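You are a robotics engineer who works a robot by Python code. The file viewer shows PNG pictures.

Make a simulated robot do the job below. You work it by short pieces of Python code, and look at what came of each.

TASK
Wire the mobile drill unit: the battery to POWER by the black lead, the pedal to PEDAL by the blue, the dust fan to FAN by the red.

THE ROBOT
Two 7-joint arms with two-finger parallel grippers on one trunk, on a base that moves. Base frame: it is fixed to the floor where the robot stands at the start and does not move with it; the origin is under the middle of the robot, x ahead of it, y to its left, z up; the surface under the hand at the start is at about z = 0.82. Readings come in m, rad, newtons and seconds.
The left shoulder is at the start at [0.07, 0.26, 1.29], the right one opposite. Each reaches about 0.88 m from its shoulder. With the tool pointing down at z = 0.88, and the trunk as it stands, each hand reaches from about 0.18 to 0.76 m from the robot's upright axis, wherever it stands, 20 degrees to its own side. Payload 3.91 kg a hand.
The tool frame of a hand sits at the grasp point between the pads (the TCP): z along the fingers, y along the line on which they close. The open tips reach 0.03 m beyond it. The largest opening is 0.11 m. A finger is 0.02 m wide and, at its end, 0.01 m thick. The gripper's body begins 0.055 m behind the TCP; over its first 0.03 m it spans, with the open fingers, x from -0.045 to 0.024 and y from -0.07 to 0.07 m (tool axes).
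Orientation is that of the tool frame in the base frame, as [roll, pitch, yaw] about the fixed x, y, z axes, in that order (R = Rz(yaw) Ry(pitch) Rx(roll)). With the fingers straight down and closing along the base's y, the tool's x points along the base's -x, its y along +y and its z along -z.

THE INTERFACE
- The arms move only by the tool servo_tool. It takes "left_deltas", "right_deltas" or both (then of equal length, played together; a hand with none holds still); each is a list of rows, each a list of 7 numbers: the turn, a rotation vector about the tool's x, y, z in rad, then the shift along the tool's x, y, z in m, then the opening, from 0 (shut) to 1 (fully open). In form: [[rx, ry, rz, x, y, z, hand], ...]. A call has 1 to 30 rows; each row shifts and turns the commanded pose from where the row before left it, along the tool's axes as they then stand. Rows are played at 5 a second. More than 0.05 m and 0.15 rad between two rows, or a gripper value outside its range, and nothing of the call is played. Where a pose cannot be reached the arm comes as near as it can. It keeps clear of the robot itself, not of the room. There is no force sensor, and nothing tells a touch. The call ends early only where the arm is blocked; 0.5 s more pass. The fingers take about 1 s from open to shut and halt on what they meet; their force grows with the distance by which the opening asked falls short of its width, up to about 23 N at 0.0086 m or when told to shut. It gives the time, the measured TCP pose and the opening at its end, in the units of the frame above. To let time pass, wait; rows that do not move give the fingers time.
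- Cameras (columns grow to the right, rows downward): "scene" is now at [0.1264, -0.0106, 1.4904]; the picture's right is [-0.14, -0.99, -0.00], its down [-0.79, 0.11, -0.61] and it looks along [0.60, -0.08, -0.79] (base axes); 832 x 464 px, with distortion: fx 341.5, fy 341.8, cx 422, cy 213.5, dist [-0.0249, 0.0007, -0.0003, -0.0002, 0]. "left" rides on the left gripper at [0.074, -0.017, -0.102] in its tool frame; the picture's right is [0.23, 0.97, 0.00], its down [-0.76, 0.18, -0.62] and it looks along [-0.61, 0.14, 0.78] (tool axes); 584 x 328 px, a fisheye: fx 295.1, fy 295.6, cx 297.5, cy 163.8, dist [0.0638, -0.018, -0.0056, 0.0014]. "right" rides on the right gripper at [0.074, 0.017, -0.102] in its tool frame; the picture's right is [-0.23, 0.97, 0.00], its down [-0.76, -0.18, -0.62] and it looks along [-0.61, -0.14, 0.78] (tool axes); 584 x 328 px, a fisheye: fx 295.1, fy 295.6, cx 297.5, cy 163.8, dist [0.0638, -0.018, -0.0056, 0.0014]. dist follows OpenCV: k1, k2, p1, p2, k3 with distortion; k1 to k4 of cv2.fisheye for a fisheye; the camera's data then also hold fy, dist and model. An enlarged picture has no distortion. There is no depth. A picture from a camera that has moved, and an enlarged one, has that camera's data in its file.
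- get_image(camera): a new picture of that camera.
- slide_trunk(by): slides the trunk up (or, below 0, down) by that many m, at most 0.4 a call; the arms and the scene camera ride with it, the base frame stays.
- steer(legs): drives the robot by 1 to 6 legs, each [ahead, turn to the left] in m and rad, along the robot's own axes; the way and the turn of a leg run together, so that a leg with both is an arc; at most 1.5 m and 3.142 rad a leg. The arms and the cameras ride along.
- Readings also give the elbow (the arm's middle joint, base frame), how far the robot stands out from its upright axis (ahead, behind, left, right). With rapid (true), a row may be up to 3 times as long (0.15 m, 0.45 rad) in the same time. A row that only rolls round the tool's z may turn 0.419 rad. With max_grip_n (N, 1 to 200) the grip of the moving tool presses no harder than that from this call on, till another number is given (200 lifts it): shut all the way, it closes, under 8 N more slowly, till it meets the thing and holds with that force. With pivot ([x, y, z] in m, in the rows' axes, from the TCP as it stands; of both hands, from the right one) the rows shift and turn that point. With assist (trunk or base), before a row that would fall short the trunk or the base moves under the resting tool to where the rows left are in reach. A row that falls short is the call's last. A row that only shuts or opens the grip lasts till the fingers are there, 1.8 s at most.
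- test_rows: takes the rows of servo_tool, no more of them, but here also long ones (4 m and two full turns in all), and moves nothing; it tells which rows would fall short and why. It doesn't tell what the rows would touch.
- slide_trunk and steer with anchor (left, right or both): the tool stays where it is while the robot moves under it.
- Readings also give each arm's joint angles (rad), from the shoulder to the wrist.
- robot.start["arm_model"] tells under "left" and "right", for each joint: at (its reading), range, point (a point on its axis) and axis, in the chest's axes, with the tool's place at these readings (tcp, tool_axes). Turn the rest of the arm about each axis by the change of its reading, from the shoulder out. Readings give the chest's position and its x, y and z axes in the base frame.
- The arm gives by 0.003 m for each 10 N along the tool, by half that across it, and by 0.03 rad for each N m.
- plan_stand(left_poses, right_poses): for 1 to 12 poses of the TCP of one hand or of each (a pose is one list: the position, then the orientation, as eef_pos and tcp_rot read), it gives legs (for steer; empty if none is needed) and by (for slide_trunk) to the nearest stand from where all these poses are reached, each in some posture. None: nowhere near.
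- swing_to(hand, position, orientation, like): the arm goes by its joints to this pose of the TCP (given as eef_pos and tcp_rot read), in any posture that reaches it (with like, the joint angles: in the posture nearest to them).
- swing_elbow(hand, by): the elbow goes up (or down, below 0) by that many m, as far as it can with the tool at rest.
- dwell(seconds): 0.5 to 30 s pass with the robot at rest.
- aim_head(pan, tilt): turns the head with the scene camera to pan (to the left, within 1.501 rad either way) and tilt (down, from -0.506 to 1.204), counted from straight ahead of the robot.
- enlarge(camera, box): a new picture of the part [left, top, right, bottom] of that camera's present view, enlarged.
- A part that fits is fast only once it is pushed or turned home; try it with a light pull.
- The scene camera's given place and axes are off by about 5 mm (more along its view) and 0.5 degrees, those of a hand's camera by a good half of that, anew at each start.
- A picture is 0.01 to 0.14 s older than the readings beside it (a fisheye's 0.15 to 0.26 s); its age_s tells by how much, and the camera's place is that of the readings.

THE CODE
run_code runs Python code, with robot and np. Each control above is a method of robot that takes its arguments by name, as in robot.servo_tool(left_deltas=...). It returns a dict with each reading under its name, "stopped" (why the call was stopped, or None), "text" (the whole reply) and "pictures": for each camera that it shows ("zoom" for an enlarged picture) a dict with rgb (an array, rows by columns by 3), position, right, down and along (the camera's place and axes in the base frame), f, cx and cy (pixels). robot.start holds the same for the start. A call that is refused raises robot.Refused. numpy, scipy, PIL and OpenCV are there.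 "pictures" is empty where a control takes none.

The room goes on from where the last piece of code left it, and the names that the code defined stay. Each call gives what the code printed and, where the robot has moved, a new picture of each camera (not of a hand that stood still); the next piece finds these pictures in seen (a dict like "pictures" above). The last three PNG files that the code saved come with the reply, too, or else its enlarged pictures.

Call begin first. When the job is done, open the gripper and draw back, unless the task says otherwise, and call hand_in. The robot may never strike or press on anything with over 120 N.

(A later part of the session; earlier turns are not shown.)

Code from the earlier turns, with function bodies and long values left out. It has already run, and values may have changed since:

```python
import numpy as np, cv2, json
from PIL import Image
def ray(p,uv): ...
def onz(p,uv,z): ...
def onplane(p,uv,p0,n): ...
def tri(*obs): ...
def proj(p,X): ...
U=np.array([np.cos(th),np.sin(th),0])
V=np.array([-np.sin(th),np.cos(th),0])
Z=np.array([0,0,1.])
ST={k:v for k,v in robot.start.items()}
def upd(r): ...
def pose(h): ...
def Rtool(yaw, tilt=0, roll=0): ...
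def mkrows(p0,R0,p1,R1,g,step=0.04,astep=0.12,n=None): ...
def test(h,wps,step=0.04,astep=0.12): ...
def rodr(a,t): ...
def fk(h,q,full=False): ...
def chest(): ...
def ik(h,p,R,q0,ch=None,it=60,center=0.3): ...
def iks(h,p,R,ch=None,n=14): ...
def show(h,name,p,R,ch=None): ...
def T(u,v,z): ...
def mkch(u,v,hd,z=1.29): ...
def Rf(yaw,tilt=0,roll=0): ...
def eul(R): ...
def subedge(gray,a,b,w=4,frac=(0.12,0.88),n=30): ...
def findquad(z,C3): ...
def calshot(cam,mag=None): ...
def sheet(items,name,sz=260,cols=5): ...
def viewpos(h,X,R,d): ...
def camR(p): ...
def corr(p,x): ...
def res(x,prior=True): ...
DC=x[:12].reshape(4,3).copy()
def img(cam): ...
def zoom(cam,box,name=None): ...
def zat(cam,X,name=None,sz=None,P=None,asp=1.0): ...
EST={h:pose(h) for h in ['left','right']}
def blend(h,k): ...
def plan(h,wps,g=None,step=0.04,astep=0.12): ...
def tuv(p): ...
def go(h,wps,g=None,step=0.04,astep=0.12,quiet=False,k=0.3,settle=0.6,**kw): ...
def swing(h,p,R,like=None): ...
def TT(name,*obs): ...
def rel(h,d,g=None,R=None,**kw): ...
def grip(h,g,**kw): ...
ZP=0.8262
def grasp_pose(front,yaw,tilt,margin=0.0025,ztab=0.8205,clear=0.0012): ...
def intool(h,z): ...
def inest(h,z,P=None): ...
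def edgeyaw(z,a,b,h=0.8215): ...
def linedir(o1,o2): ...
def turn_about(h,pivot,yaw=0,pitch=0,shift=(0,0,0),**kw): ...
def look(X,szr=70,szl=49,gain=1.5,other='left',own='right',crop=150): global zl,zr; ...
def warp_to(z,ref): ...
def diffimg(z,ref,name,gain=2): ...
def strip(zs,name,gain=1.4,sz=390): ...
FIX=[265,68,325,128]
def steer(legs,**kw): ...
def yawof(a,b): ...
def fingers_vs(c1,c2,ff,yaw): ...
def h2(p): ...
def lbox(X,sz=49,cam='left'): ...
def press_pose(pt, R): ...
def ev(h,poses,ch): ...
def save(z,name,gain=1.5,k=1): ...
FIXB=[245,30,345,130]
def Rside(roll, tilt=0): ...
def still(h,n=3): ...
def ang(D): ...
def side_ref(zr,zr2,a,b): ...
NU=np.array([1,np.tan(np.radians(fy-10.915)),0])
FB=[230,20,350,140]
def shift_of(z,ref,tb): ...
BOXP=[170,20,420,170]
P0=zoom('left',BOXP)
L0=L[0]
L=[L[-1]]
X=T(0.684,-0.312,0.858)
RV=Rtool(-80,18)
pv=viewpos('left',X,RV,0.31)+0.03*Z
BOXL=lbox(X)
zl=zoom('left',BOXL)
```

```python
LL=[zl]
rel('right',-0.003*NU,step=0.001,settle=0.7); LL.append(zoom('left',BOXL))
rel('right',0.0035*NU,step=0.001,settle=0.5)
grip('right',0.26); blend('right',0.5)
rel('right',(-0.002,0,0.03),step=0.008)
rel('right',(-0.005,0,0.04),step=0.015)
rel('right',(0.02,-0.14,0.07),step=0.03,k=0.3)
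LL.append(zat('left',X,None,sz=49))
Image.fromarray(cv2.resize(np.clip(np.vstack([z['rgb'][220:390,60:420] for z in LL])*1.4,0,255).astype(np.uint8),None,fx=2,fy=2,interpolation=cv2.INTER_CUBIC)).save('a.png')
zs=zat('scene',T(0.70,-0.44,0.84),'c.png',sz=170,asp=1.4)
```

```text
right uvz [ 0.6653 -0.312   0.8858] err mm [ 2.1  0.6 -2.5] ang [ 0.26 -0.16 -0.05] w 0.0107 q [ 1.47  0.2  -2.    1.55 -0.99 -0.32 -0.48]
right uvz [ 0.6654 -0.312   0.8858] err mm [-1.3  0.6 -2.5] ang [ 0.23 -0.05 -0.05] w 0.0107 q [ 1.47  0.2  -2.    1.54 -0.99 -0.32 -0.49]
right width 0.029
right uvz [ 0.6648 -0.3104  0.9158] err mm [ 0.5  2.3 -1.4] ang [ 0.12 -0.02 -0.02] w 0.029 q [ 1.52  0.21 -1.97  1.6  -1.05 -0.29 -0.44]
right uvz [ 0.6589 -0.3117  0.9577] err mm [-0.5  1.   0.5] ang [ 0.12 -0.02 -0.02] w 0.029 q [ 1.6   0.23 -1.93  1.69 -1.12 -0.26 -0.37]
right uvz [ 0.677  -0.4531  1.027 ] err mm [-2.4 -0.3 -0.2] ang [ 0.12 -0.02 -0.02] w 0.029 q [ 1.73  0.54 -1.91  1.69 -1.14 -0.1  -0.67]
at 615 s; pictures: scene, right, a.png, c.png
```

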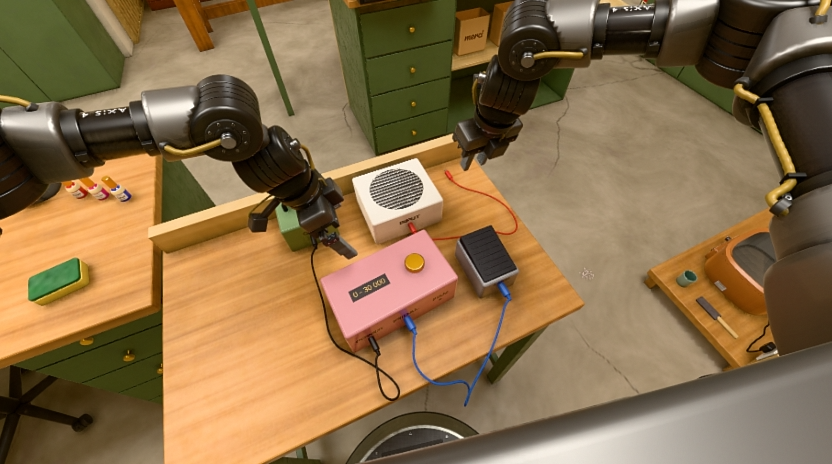

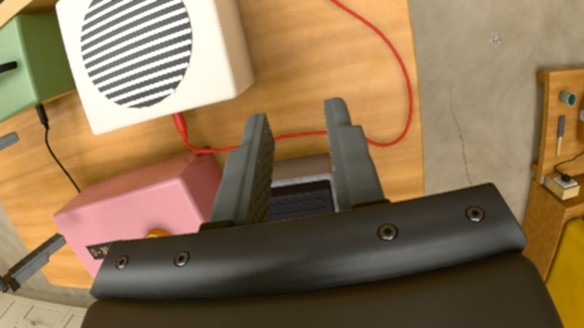

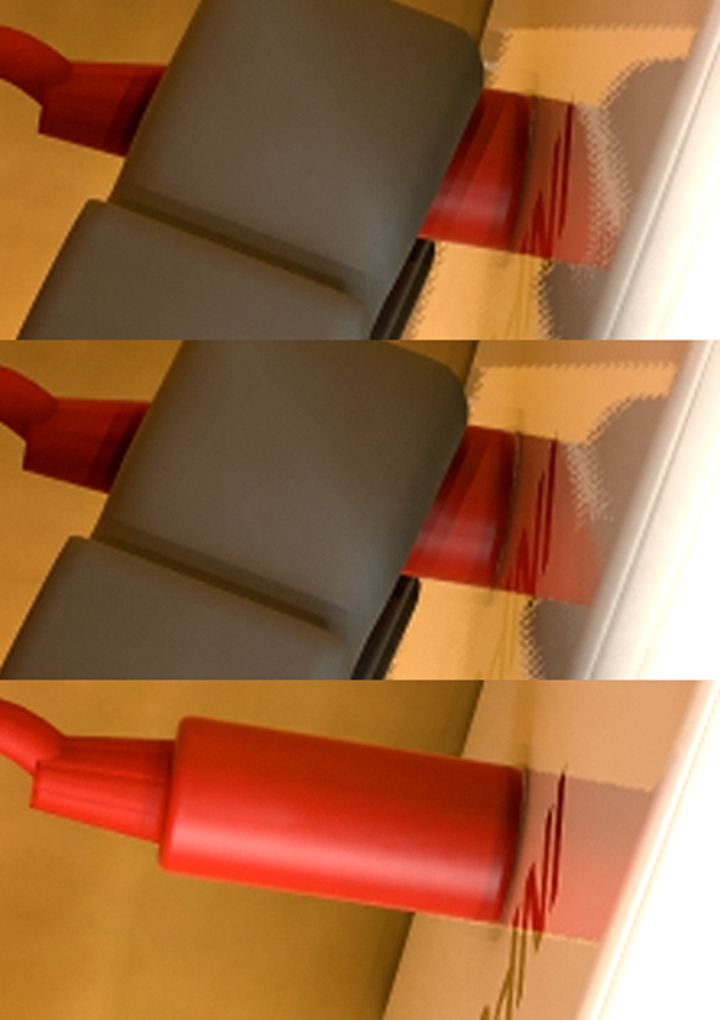

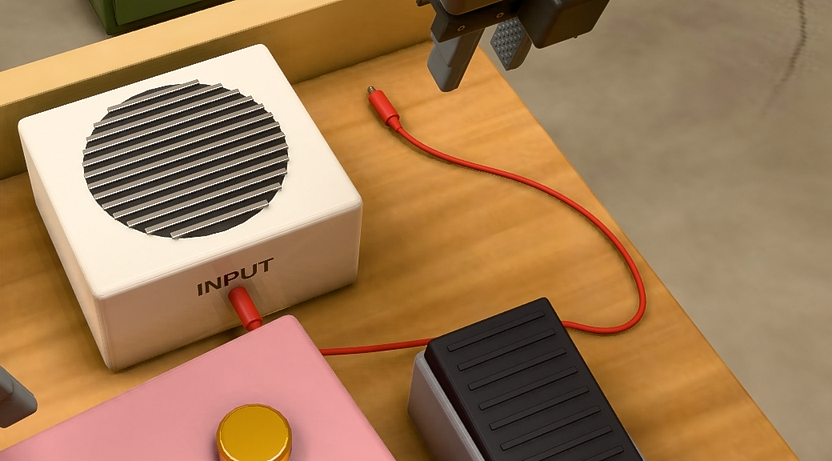

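```python
RQ=Rtool(-78.1,35)
def qpos(face_v): return T(0.549,face_v+0.0244,0.906)
print(ev('left',[(qpos(-0.09),RQ),(qpos(-0.13),RQ)],chest()))
go('left',[(qpos(-0.08)+0.09*Z,RQ),(qpos(-0.085)+0.03*Z,RQ),(qpos(-0.092),RQ)],g=0.72,step=0.015)
zl=zat('left',T(0.55,-0.105,0.88),None,sz=260); save(zl,'b.png',gain=1.2)
```

```text
0.36(j4 q7  1.2)  0.40(j4 q7  1.3)
left uvz [ 0.5504 -0.0649  0.9049] err mm [ 1.4  2.7 -1.1] ang [-0.05  0.21 -0.24] w 0.0795 q [ 1.15  0.81 -1.71  2.18 -0.69 -0.39  1.27]
at 620 s; pictures: scene, left, b.png
```

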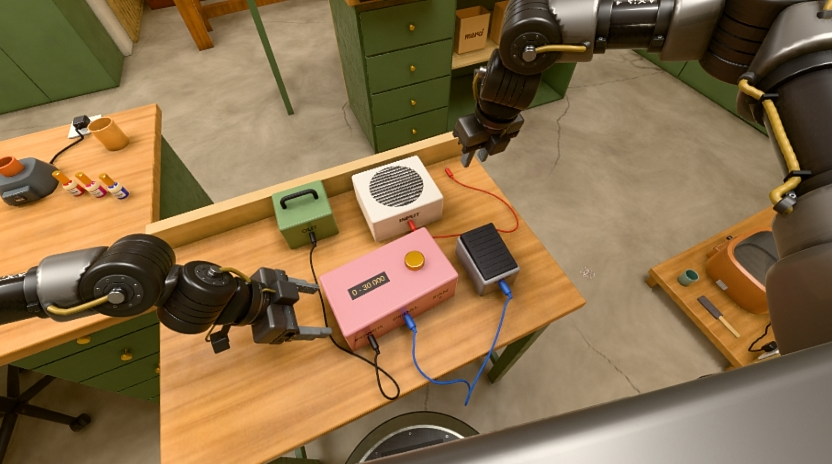

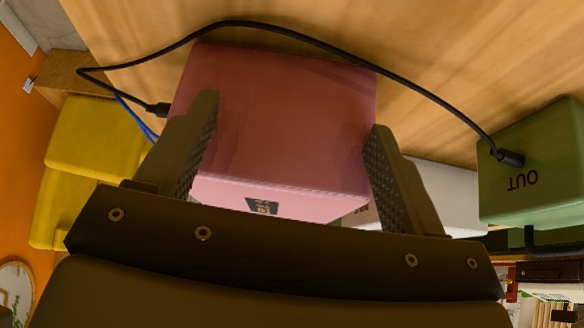

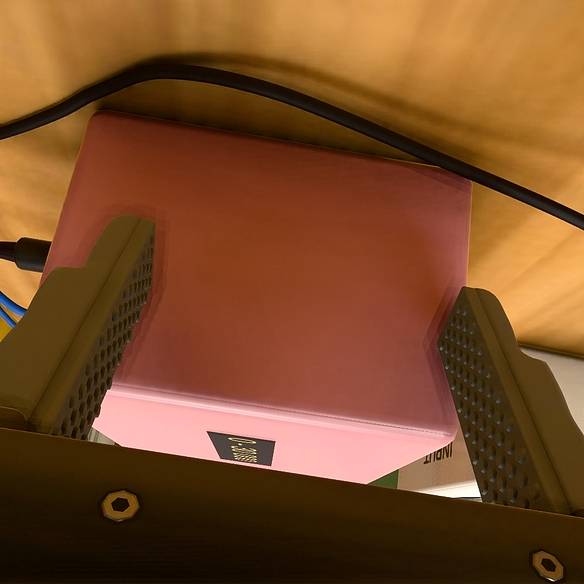

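```python
def qpos(face_v): return T(0.545,face_v+0.0244,0.906)
go('left',[(qpos(-0.094),RQ)],g=0.55,step=0.003,k=0.3)
go('left',[(qpos(-0.122),RQ)],step=0.002,k=0)
def unitpose():
    z=zat('scene',T(0.552,-0.195,0.9135),None,sz=80)
    best=None
    for dv in [0,0.008,0.016,0.024,-0.008]:
        q=findquad(z,DC+dv*V)
        if q is not None: break
    D=np.array([onz(z,a,0.9135) for a in q]); print('display shift mm',(tuv(D.mean(0)-DC.mean(0))*1000).round(1),'yaw %.1f'%ang(D)); return D
D=unitpose()
```

```text
left uvz [ 0.5457 -0.0704  0.905 ] err mm [ 0.7 -0.8 -1. ] ang [-0.05  0.21 -0.24] w 0.0608 q [ 1.15  0.8  -1.71  2.19 -0.7  -0.41  1.28]
left uvz [ 0.5458 -0.0955  0.906 ] err mm [0.8 2.1 0. ] ang [0.2  0.12 0.26] w 0.0608 q [ 1.17  0.71 -1.73  2.17 -0.71 -0.44  1.35]
display shift mm [0.5 4.9 0. ] yaw 11.9
at 626 s; pictures: scene, left, 1028_zoom.png
```

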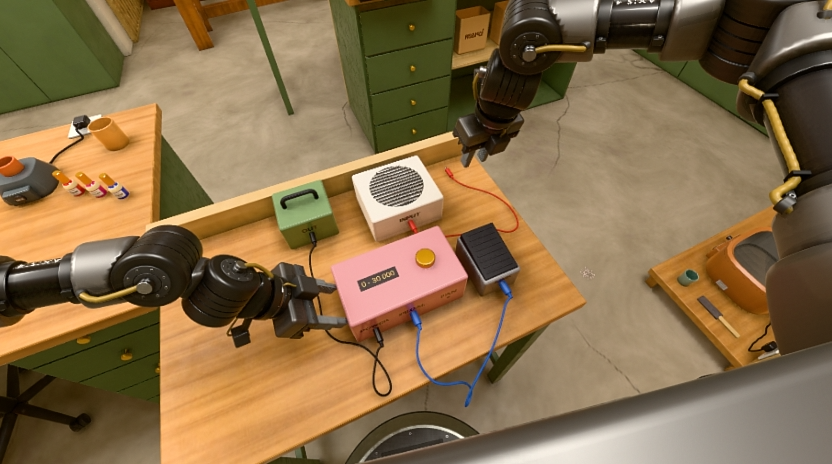

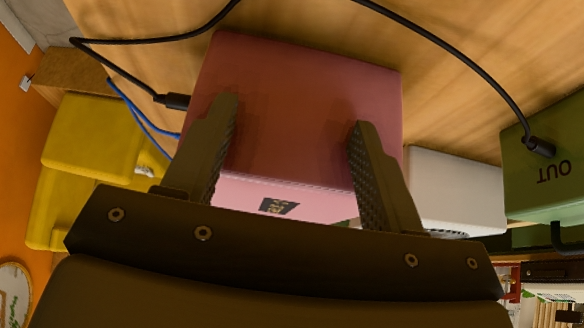

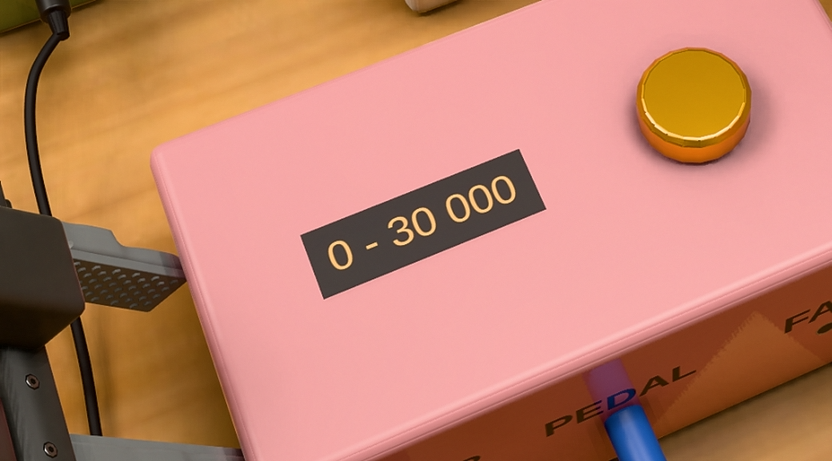

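```python
rel('left',(0,-0.003,0),step=0.001)
rel('left',(0,0.015,0.005),step=0.005)
rel('left',(0.0,0.03,0.06),step=0.02,k=0.5)
go('left',[(T(0.62,0.02,1.08),Rtool(-100,22))],g=1.0)
D=unitpose()
go('right',[(T(0.66,-0.55,1.03),Rf(0,18))])
steer([[0,0.22]])
upd(robot.aim_head(pan=-0.45,tilt=0.90))
print(tuv(pose('right')[0]))
zs=zat('scene',T(0.80,-0.48,0.826),'c.png',sz=70,asp=1.4)
```

```text
left uvz [ 0.5455 -0.0986  0.9065] err mm [0.5 2.  0.5] ang [ 0.17 -0.28  0.13] w 0.0608 q [ 1.17  0.71 -1.73  2.17 -0.71 -0.45  1.35]
left uvz [ 0.546  -0.084   0.9115] err mm [1.  1.6 0.5] ang [ 0.07 -0.35  0.11] w 0.0608 q [ 1.17  0.75 -1.72  2.19 -0.71 -0.44  1.33]
left uvz [ 0.5452 -0.055   0.9725] err mm [0.2 0.6 1.5] ang [ 0.07 -0.35  0.11] w 0.0608 q [ 1.31  0.85 -1.68  2.34 -0.82 -0.35  1.48]
left uvz [0.6168 0.0224 1.0801] err mm [-3.2  2.4  0.1] ang [-0.08 -0.13  0.04] w 0.1097 q [ 1.71  0.89 -1.65  2.14 -1.2   0.26  1.15]
display shift mm [0.6 2.6 0. ] yaw 11.8
right uvz [ 0.6598 -0.5473  1.0295] err mm [-0.2  2.7 -0.5] ang [-0.2  -0.28  0.05] w 0.029 q [ 1.75  0.73 -1.91  1.73 -1.16 -0.17 -0.61]
base [0.162, -0.0835, 0.204] [ 0.1407 -0.1151  1.2951]
[ 0.7408 -0.4215  1.0291]
at 639 s; pictures: scene, right, left, c.png
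```

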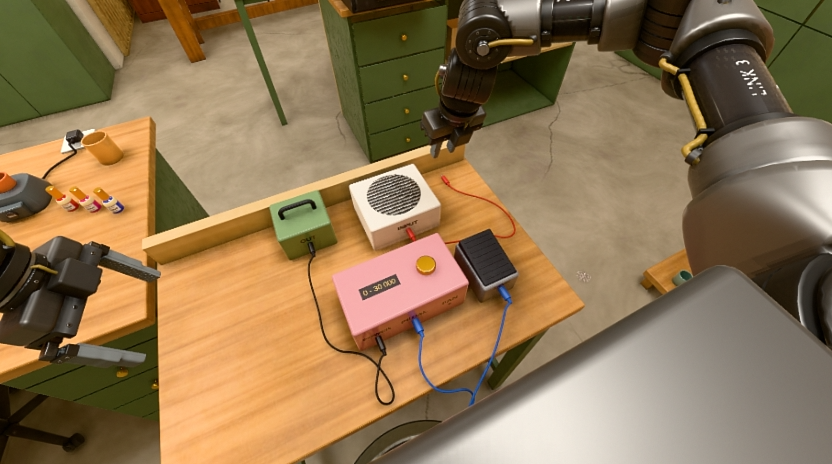

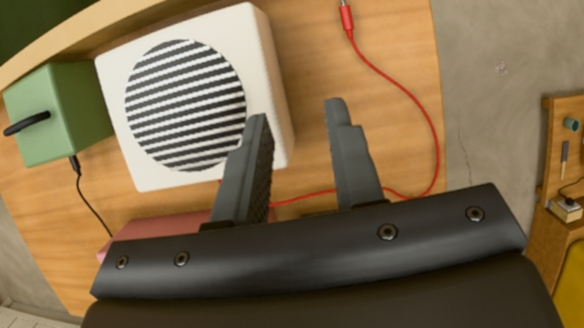

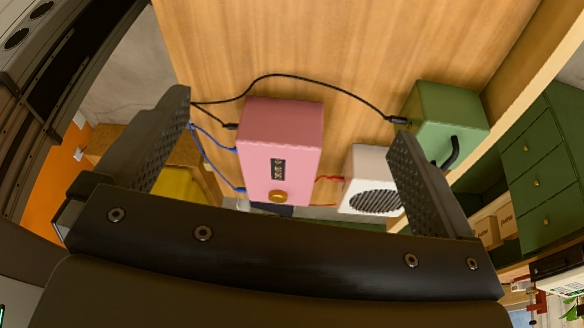

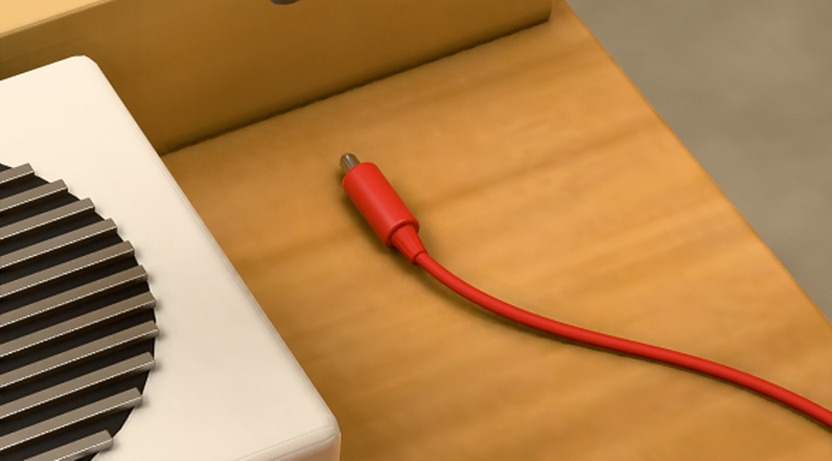

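```python
t,f,b=[onz(zs,x,0.8262) for x in ((345,156),(356,175),(403,236))]; yaw=yawof(t,b); print(tuv(t),tuv(f),tuv(b),yaw)
pg,Rg=grasp_pose(f,yaw,14,margin=0.0035); print(tuv(pg))
go('right',[(pg+0.12*Z,Rg)],g=0.25)
go('right',[(pg+0.022*Z,Rg)],step=0.02)
zr=zat('right',f,'a.png',sz=130); zs=zat('scene',f+0.03*Z,'c.png',sz=80,asp=1.4)
```

```text
[ 0.8374 -0.475   0.8262] [ 0.8291 -0.4744  0.8262] [ 0.8016 -0.4755  0.8262] 11.728940326454124
[ 0.8086 -0.4747  0.8527]
right uvz [ 0.8081 -0.4768  0.9741] err mm [-0.5 -2.1  1.4] ang [ 0.13  0.1  -0.06] w 0.0272 q [ 1.63  0.64 -1.96  1.23 -1.05  0.02 -0.94]
right uvz [ 0.8077 -0.4751  0.8735] err mm [-0.9 -0.5 -1.2] ang [ 0.13  0.1  -0.06] w 0.0272 q [ 1.43  0.57 -1.98  1.06 -0.88 -0.   -1.  ]
at 643 s; pictures: scene, right, a.png, c.png
```

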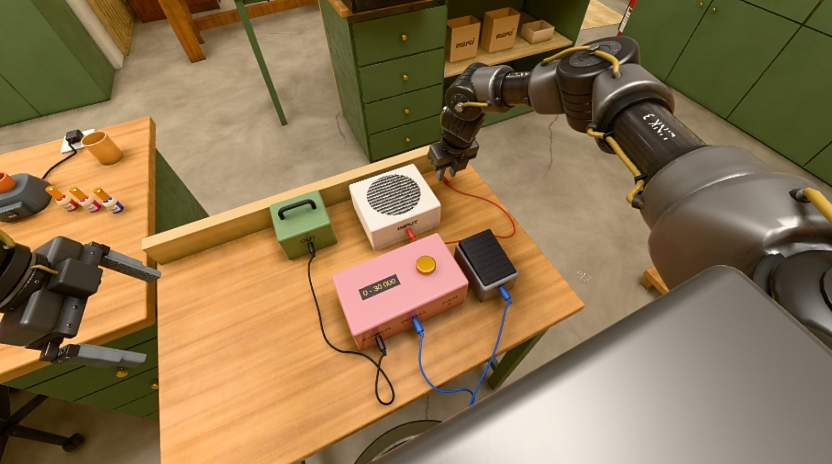

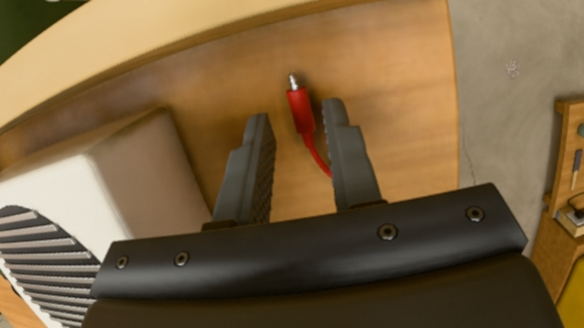

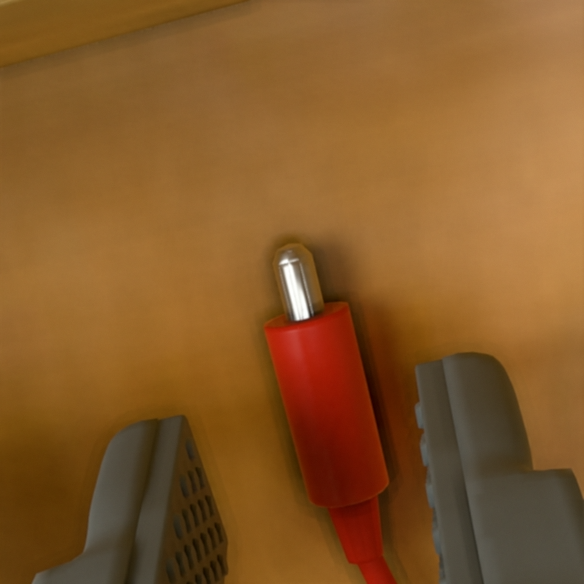

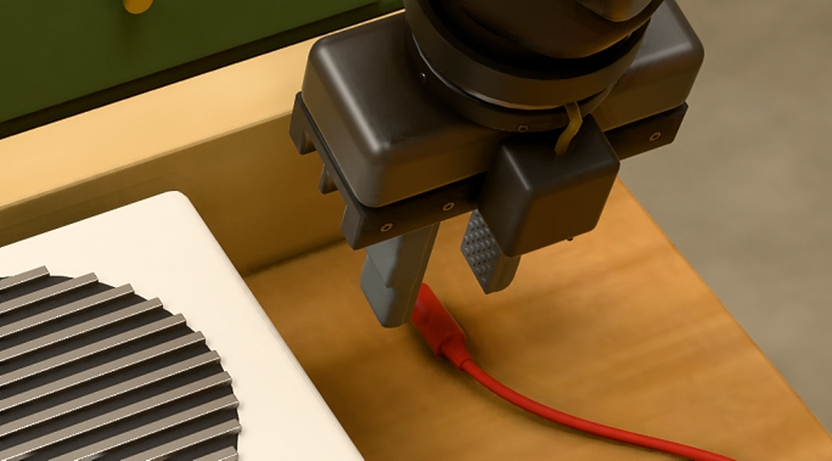

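```python
print(tuv(EST['right'][0]))
```

```text
[ 0.8084 -0.4748  0.8744]
at 643 s; pictures: none, as the robot has not moved
```

```python
ze=inest('right',zr); f1=onz(ze,(307,314),ZP); print('front',tuv(f1),'tip',tuv(onz(ze,(292,246),ZP)),'rear',tuv(onz(ze,(350,494),ZP)))
print('f',tuv(f),yaw,tuv(pg))
save(zr,'a.png',1.4)
P=img('scene'); save(P,'b.png',1.2,2)
P=img('right'); save(P,'c.png',1.2,2)
```

```text
front [ 0.8297 -0.4753  0.8262] tip [ 0.8387 -0.4752  0.8262] rear [ 0.8038 -0.476   0.8262]
f [ 0.8291 -0.4744  0.8262] 11.728940326454124 [ 0.8086 -0.4747  0.8527]
at 643 s; pictures: a.png, b.png, c.png
```

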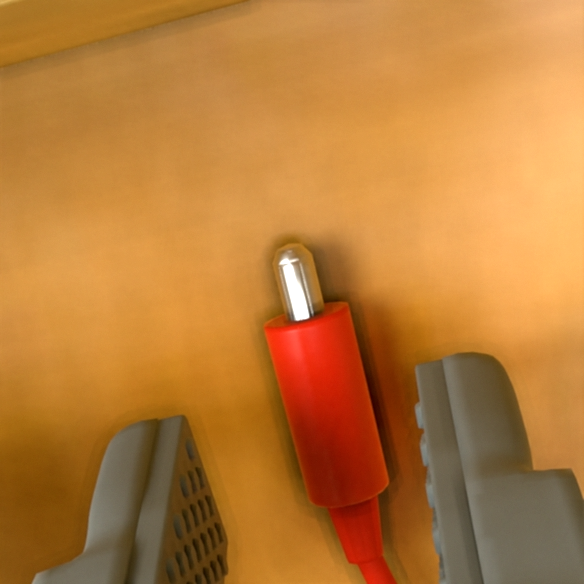

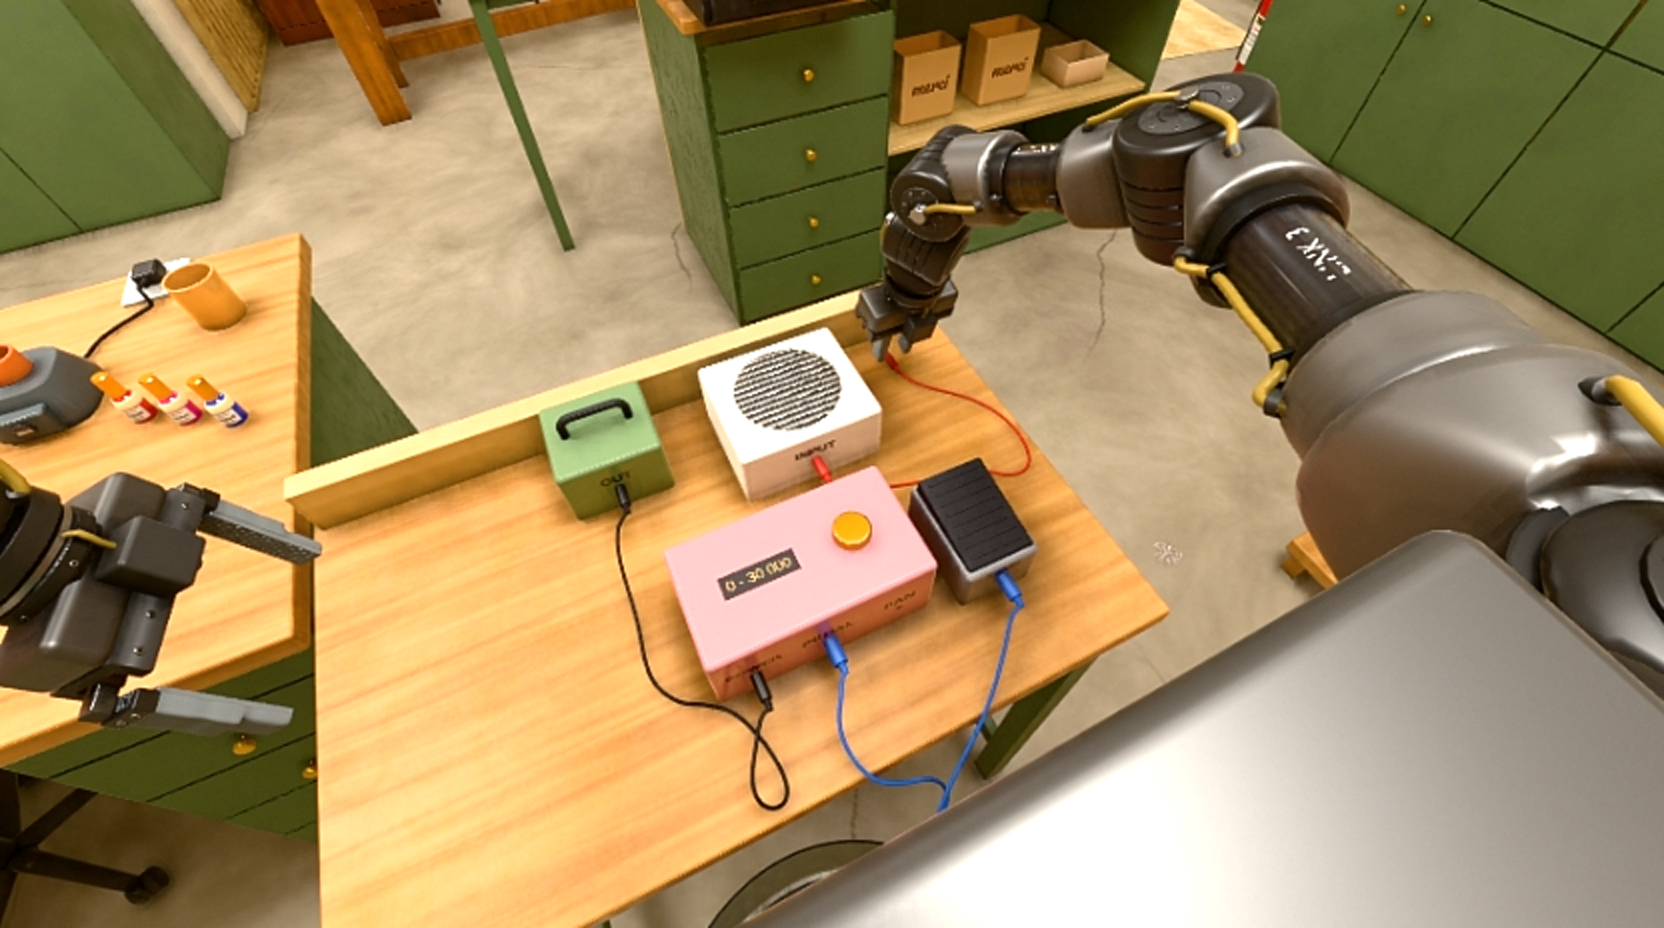

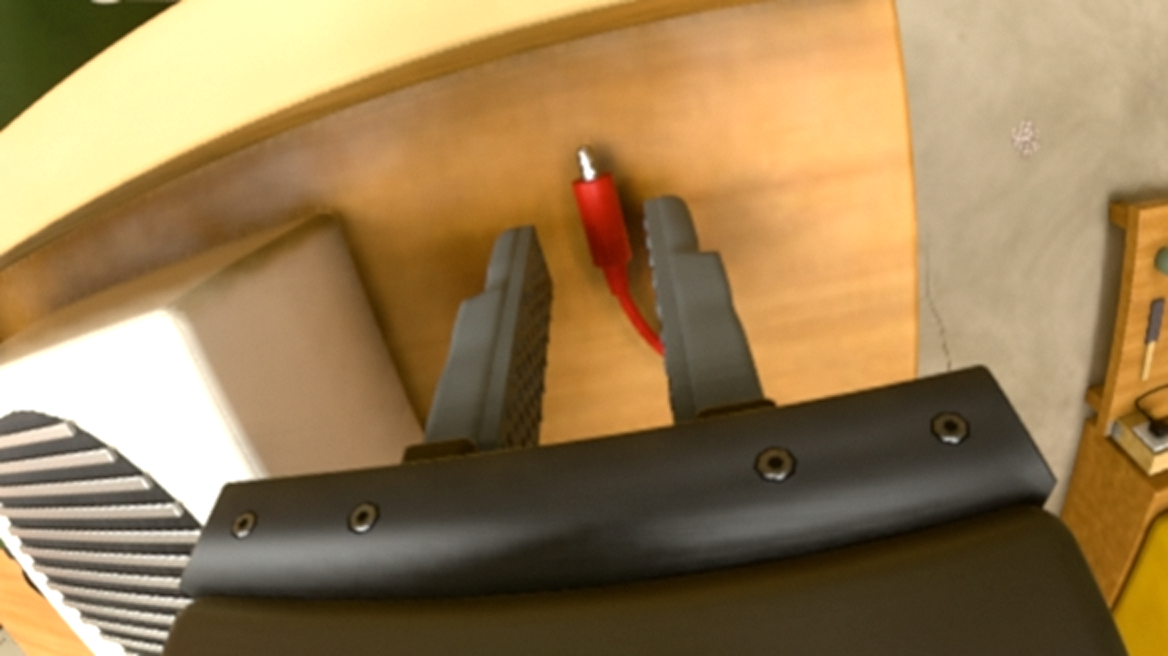

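```python
tg=f1-0.0205*U; tg[2]=0.8528
tg=tg-0.0002*V
go('right',[(tg,Rg)],step=0.004,k=0)
z=zat('right',f1-0.008*U,None,sz=110); save(z,'a.png',1.4)
zs_=zat('scene',f1-0.03*U+0.03*Z,None,sz=140); save(zs_,'b.png',1.3)
```

```text
right uvz [ 0.8095 -0.4762  0.8528] err mm [ 0.3 -0.7  0. ] ang [ 0.13  0.1  -0.06] w 0.0272 q [ 1.39  0.55 -1.98  1.   -0.84  0.01 -1.03]
at 645 s; pictures: scene, right, a.png, b.png
```

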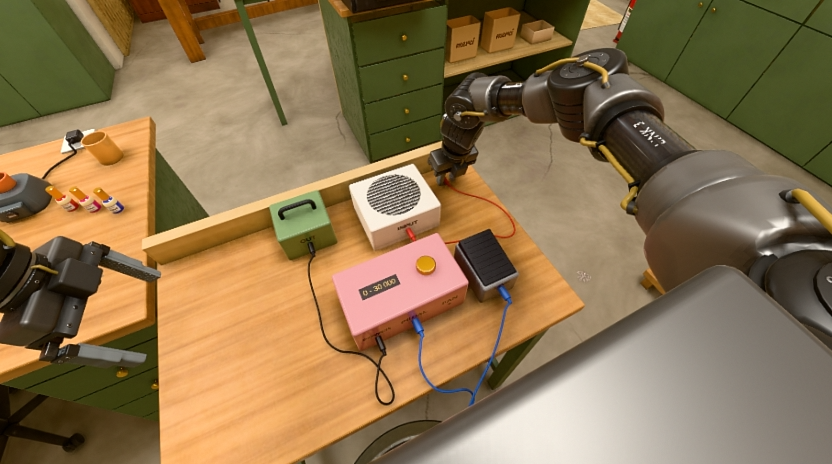

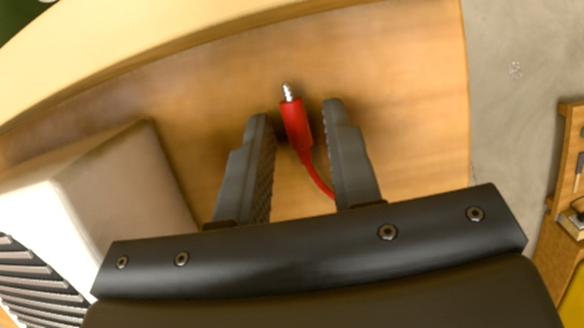

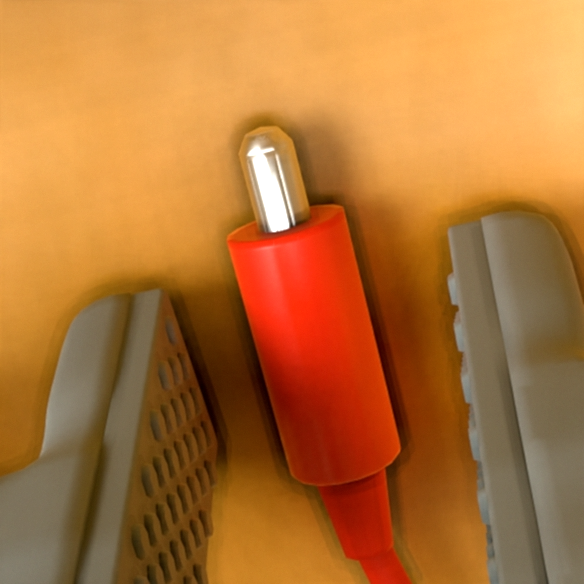

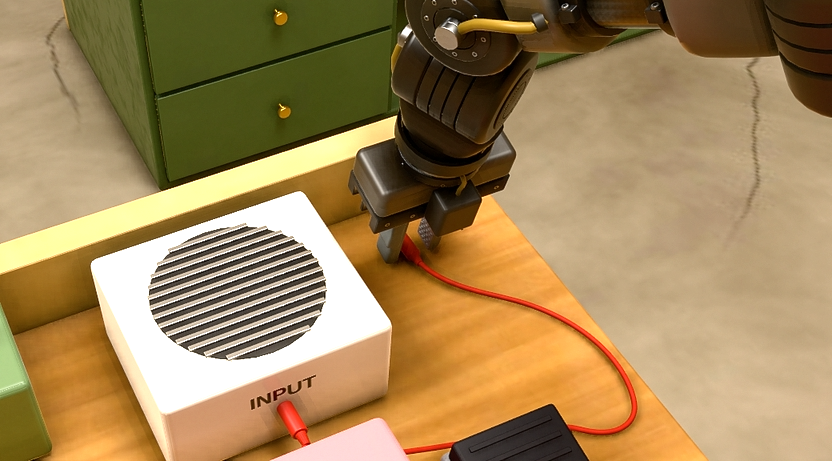

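```python
grip('right',0)
z=zat('right',f1-0.008*U,None,sz=110); save(z,'a.png',1.4); zg0=z
PG=EST['right']
rel('right',(-0.006,-0.004,0.03),step=0.006)
z2=zat('right',f1-0.008*U+T(-0.006,-0.004,0.03),None,sz=110); save(z2,'b.png',1.4)
```

```text
right width 0.0108
right uvz [ 0.8024 -0.4789  0.8826] err mm [-0.8  0.5 -0.2] ang [-0.43  0.28 -0.19] w 0.0108 q [ 1.45  0.59 -1.97  1.1  -0.91 -0.02 -1.  ]
at 649 s; pictures: scene, right, a.png, b.png
```

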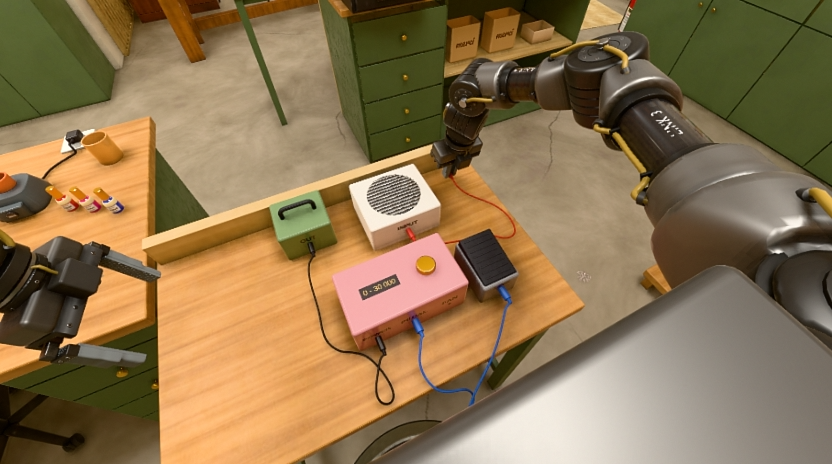

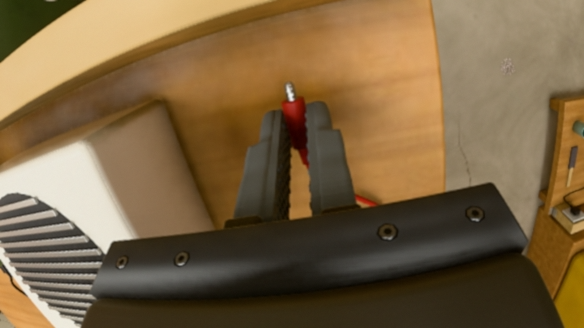

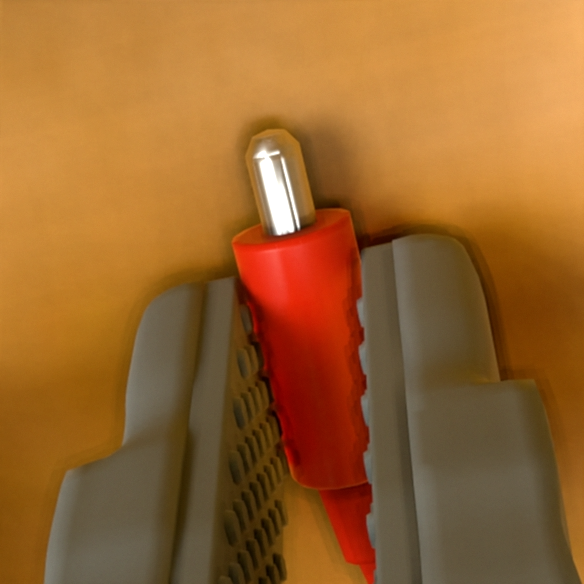

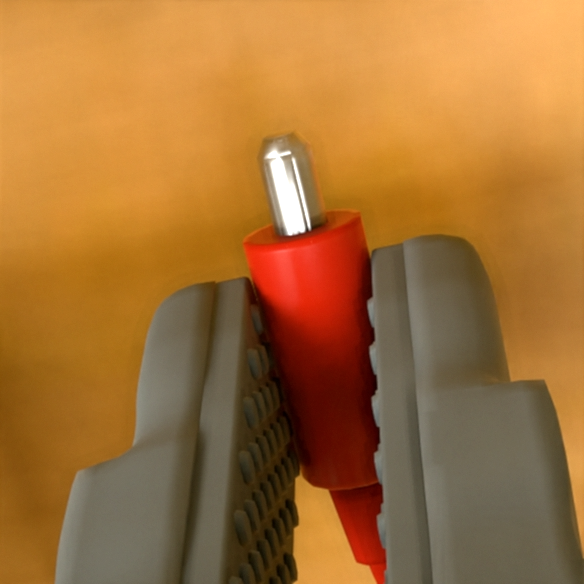

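```python
print(FIX,FIXB,FB)
P=img('scene')
pts=[(890,485),(915,483),(990,471),(1010,474),(1025,468),(1030,455),(1020,430),(985,402),(940,390),(905,373)]
Q=[onz(P,(a/2,b/2),0.8225) for a,b in pts]
print(np.array([tuv(q) for q in Q])); print(sum(np.linalg.norm(Q[i+1]-Q[i]) for i in range(len(Q)-1)))
zref=zoom('right',FIX); save(zref,'a.png',1.4)
go('right',[(T(0.78,-0.48,0.95),Rg),(T(0.72,-0.46,1.03),Rf(11,14))],step=0.02)
```

```text
[265, 68, 325, 128] [245, 30, 345, 130] [230, 20, 350, 140]
[[ 0.6405 -0.3848  0.8225]
 [ 0.6306 -0.4125  0.8225]
 [ 0.6079 -0.5011  0.8225]
 [ 0.5942 -0.5201  0.8225]
 [ 0.5939 -0.5411  0.8225]
 [ 0.6073 -0.5574  0.8225]
 [ 0.6445 -0.5681  0.8225]
 [ 0.7017 -0.5532  0.8225]
 [ 0.7439 -0.5112  0.8225]
 [ 0.7896 -0.4842  0.8225]]
0.39684962038758914
right uvz [ 0.7198 -0.4609  1.029 ] err mm [-0.2 -0.9 -1. ] ang [-0.25 -0.03  0.17] w 0.0108 q [ 1.75  0.81 -1.9   1.73 -1.21 -0.11 -0.65]
at 652 s; pictures: scene, right, a.png
```

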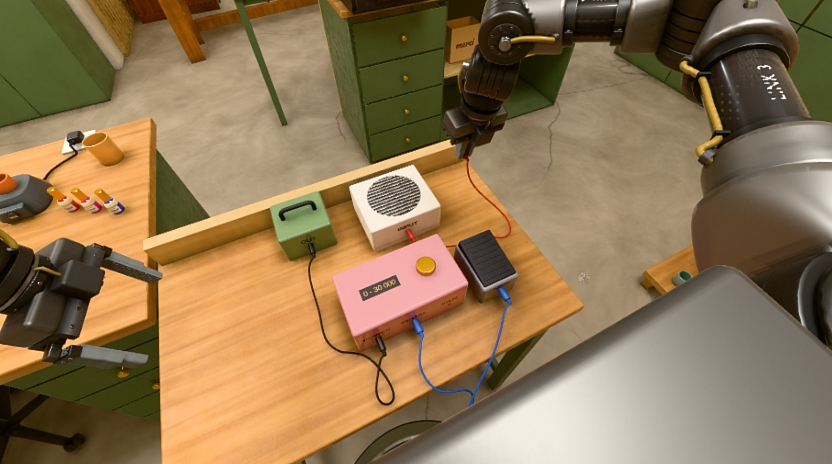

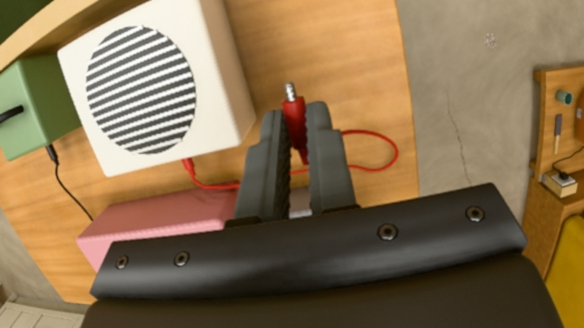

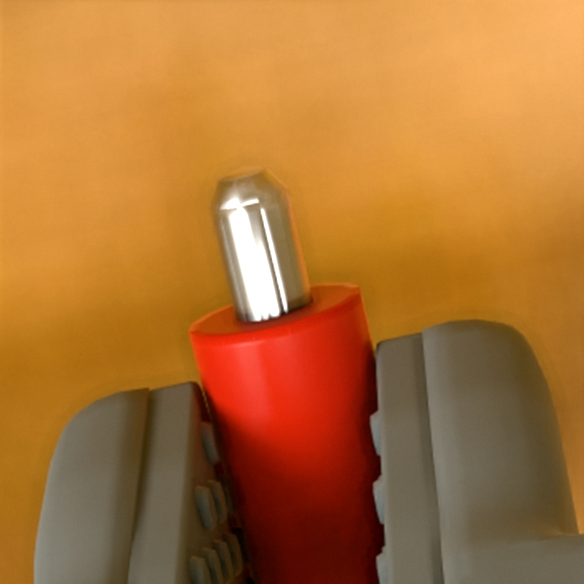

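```python
ch=chest()
for p in [T(0.68,-0.43,1.15),T(0.66,-0.40,1.22),T(0.60,-0.385,1.22),T(0.56,-0.38,1.20),T(0.56,-0.38,1.15),T(0.5,-0.37,1.17)]:
    print(tuv(p),ev('right',[(p,Rf(11,14))],ch),ev('right',[(p,Rf(11,14))],mkch(0.04,-0.06,-20)))
test('right',[(T(0.68,-0.43,1.15),Rf(11,14)),(T(0.66,-0.40,1.22),Rf(11,14)),(T(0.58,-0.38,1.21),Rf(11,14))])
print(ST['chest position'],ST['robot x, y, heading'], tuv(EST['left'][0]))
```

```text
[ 0.68 -0.43  1.15]  0.30(j5 q7 -0.4)   --             
[ 0.66 -0.4   1.22]  0.28(j5 q7 -0.3)   --             
[ 0.6   -0.385  1.22 ]  0.26(j4 q7 -0.1)  0.26(j2 q7 -0.8)
[ 0.56 -0.38  1.2 ]  0.09(j4 q7  0.1)  0.39(j2 q7 -0.7)
[ 0.56 -0.38  1.15]  0.05(j4 q7  0.1)  0.40(j2 q7 -0.7)
[ 0.5  -0.37  1.17]   --               0.46(j5 q7 -0.5)
9 every row is in reach
[0.1602, -0.087, 1.2996] [0.162, -0.0835, 0.204] [0.5743 0.1224 1.0796]
at 652 s; pictures: scene
```

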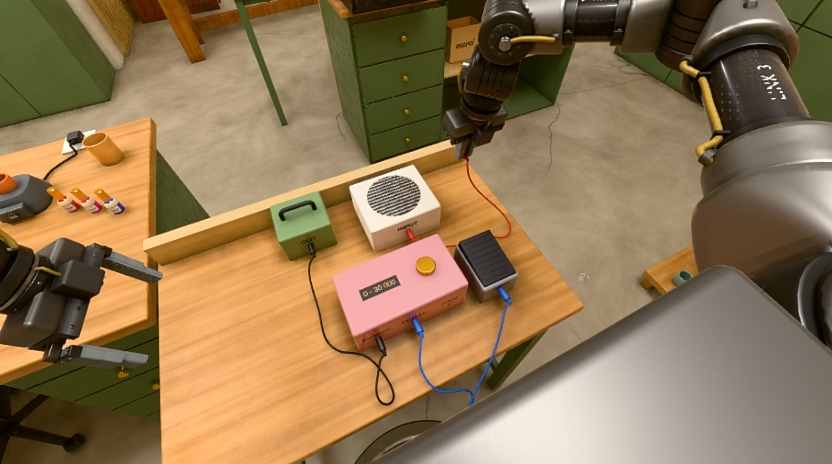

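```python
go('right',[(T(0.68,-0.43,1.15),Rf(11,14)),(T(0.66,-0.40,1.20),Rf(11,14))],step=0.025)
z=zat('scene',T(0.62,-0.42,0.92),None,sz=200); save(z,'a.png',1.2)
```

```text
right uvz [ 0.6593 -0.3993  1.1994] err mm [-0.7  0.7 -0.6] ang [-0.25 -0.03  0.17] w 0.0108 q [ 2.32  0.69 -2.09  2.02 -1.24  0.26 -0.29]
at 655 s; pictures: scene, right, a.png
```

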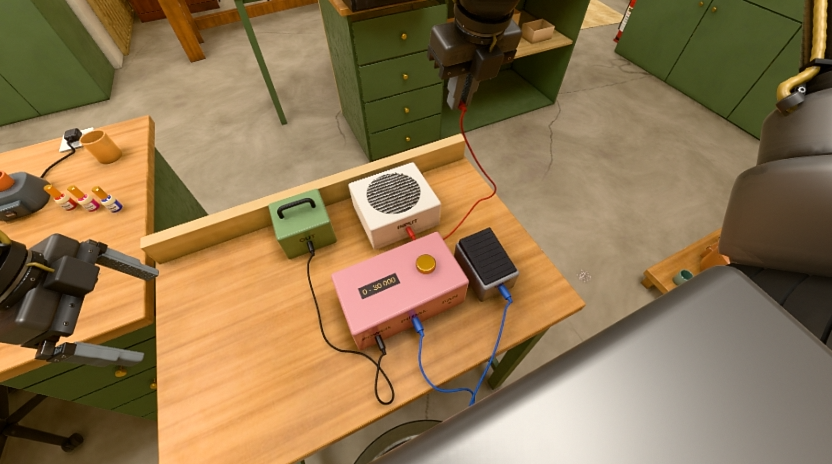

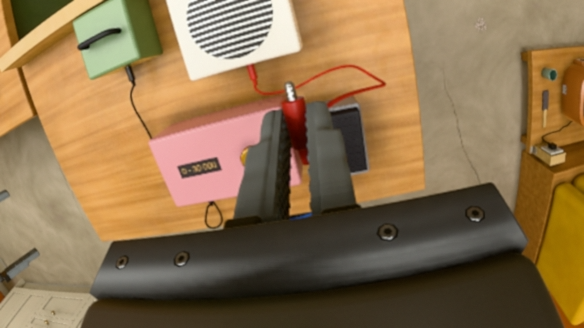

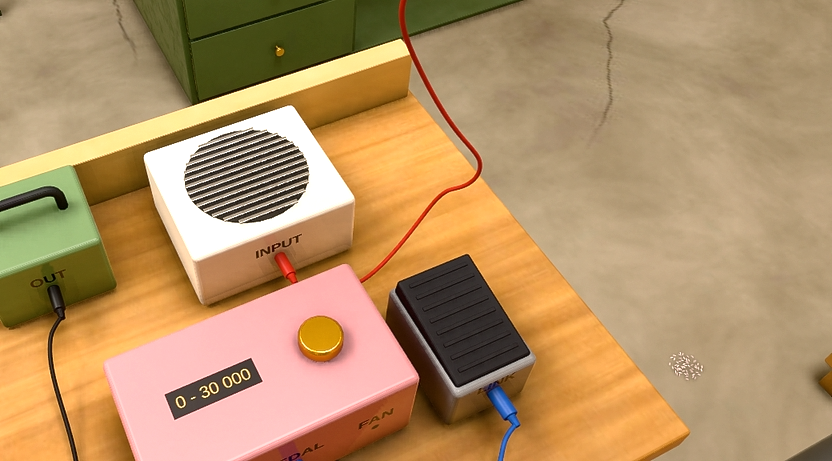

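```python
r=go('right',[(T(0.60,-0.38,1.21),Rf(11,14))],step=0.02)
print(r['text'])
```

```text
right uvz [ 0.5998 -0.381   1.2123] err mm [-0.2 -1.   2.3] ang [-0.17  0.1   0.08] w 0.0108 q [ 2.4   0.7  -2.03  2.25 -1.25  0.3  -0.07]
time_s: 656.4
left_eef_pos: [0.5413, 0.2301, 1.0791]
left_tcp_rot: [3.139, 0.384, 1.62]
left_grip_width: 0.1097
left_joint angles: [1.721, 0.894, -1.642, 2.14, -1.203, 0.271, 1.155]
left_elbow: [0.3717, 0.5035, 1.3279]
right_eef_pos: [0.6599, -0.2591, 1.2122]
right_tcp_rot: [3.137, -0.242, 0.194]
right_grip_width: 0.0108
right_joint angles: [2.395, 0.702, -2.032, 2.25, -1.251, 0.298, -0.068]
right_elbow: [0.542, -0.5017, 1.506]
right joints allow a turn about the tool's z of: [2.967, -2.793]
trunk travel left (down, up): [-0.8, 0.14]
robot x, y, heading: [0.162, -0.0835, 0.204]
stands out: [0.525, 0.284, 0.604, 0.56]
chest position: [0.1594, -0.0876, 1.2901]
chest axes: [[0.9789, 0.2045, 0.0002], [-0.2045, 0.9789, -0.0002], [-0.0003, 0.0002, 1.0]]
head pan, tilt: [-0.45, 0.901]
at 657 s; pictures: scene, right
```

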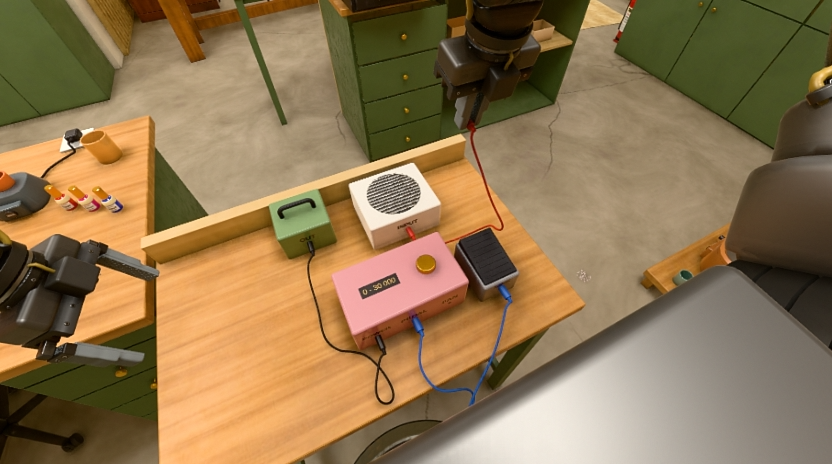

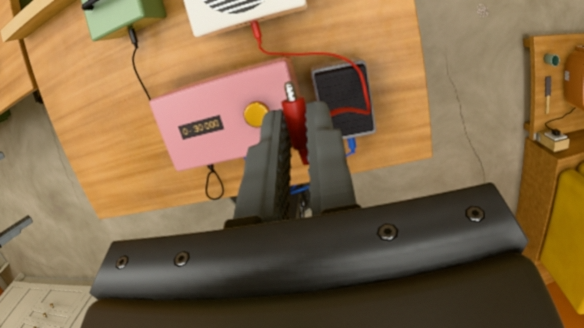

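```python
XF=T(0.490,-0.316,0.859)
RR=Rf(11.8,14)
rp=[(T(0.60,-0.38,1.21),RR),(T(0.45,-0.37,1.17),RR),(T(0.33,-0.37,1.02),RR),(T(0.32,-0.365,0.90),RR),(T(0.43,-0.317,0.885),RR),(T(0.47,-0.317,0.885),RR)]
RV=Rtool(-72,22)
Rp=Rtool(-80,35)
lp=[(viewpos('left',XF,RV,0.32)+0.025*Z,RV),(press_pose(T(0.59,-0.25,0.9145),Rp),Rp),(T(0.627,-0.317,0.895)-Rside(15,-4)@np.array([0,0,0.03]),Rside(15,-4))]
for st in [(0.045,-0.06,-20),(0.045,-0.116,-20),(0.045,-0.116,-10),(0.02,-0.116,-20),(0.02,-0.116,0),(0.045,-0.116,-30),(0.045,-0.09,-20)]:
    print(st); print(' R',ev('right',rp,mkch(*st))); print(' L',ev('left',lp,mkch(*st)))
print(tuv(lp[0][0]),tuv(lp[1][0]),tuv(lp[2][0]))
```

```text
(0.045, -0.06, -20)
 R  0.28(j2 q7 -0.8)  0.47(j5 q7 -0.4)  0.16(j4 q7 -0.2)  0.31(j4 q7 -0.3)  0.44(j5 q7 -0.5)  0.45(j2 q7 -0.6)
 L  0.12(j4 q7  2.4)  0.74(j4 q7  1.5)  0.56(j5 q7  0.0)
(0.045, -0.116, -20)
 R  0.20(j2 q7 -0.7)  0.48(j5 q7 -0.3)  0.14(j4 q7  0.1)  0.30(j4 q7 -0.1)  0.35(j2 q7 -0.3)  0.33(j2 q7 -0.5)
 L   --               0.63(j4 q7  1.4)  0.56(j5 q7  0.0)
(0.045, -0.116, -10)
 R  0.42(j5 q7 -0.6)  0.41(j4 q7 -0.1)   --               0.16(j4 q7  0.1)  0.40(j5 q7 -0.2)  0.42(j5 q7 -0.3)
 L  0.15(j4 q7  2.2)  0.74(j3 q7  1.4)  0.47(j2 q7 -0.1)
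(0.02, -0.116, -20)
 R  0.11(j2 q7 -0.8)  0.46(j2 q7 -0.3)  0.24(j4 q7 -0.0)  0.39(j4 q7 -0.2)  0.34(j2 q7 -0.4)  0.30(j2 q7 -0.6)
 L  0.06(j4 q7  2.2)  0.70(j4 q7  1.4)  0.56(j5 q7 -0.0)
(0.02, -0.116, 0)
 R  0.38(j5 q7 -0.5)  0.32(j4 q7 -0.1)   --               0.10(j4 q7  0.2)  0.40(j5 q7 -0.1)  0.42(j5 q7 -0.2)
 L  0.38(j4 q7  2.0)  0.67(j2 q7  1.3)  0.06(j2 q7 -0.1)
(0.045, -0.116, -30)
 R   --               0.31(j2 q7 -0.4)  0.31(j4 q7 -0.1)  0.38(j2 q7 -0.3)  0.20(j2 q7 -0.5)  0.15(j2 q7 -0.7)
 L   --               0.47(j4 q7  1.5)  0.58(j3 q7  0.1)
(0.045, -0.09, -20)
 R  0.24(j2 q7 -0.8)  0.48(j5 q7 -0.3)  0.14(j4 q7 -0.0)  0.30(j4 q7 -0.2)  0.41(j2 q7 -0.4)  0.39(j2 q7 -0.5)
 L  0.05(j4 q7  2.4)  0.67(j4 q7  1.5)  0.56(j5 q7  0.0)
[ 0.4415 -0.1537  0.9764] [ 0.5901 -0.241   0.9448] [ 0.629  -0.3092  0.9239]
at 657 s; pictures: none, as the robot has not moved
```

```python
print(ev('right',rp[:1],mkch(0.12,-0.115,-19)))
r=steer([[-0.02,0]],anchor='right'); print(r['stopped'],tuv(EST['right'][0]))
r=steer([[0,-0.53]],anchor='right'); print(r['stopped'],tuv(EST['right'][0]),tuv(EST['left'][0]))
```

```text
0.41(j2 q7 -0.5)
base [0.1448, -0.0911, 0.205] [ 0.1214 -0.1158  1.2913]
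None [ 0.6011 -0.3793  1.2129]
base [0.1393, -0.0919, -0.319] [ 0.1211 -0.1165  1.2907]
None [ 0.6019 -0.3786  1.2108] [ 0.6169 -0.1277  1.0801]
at 666 s; pictures: scene, left
```

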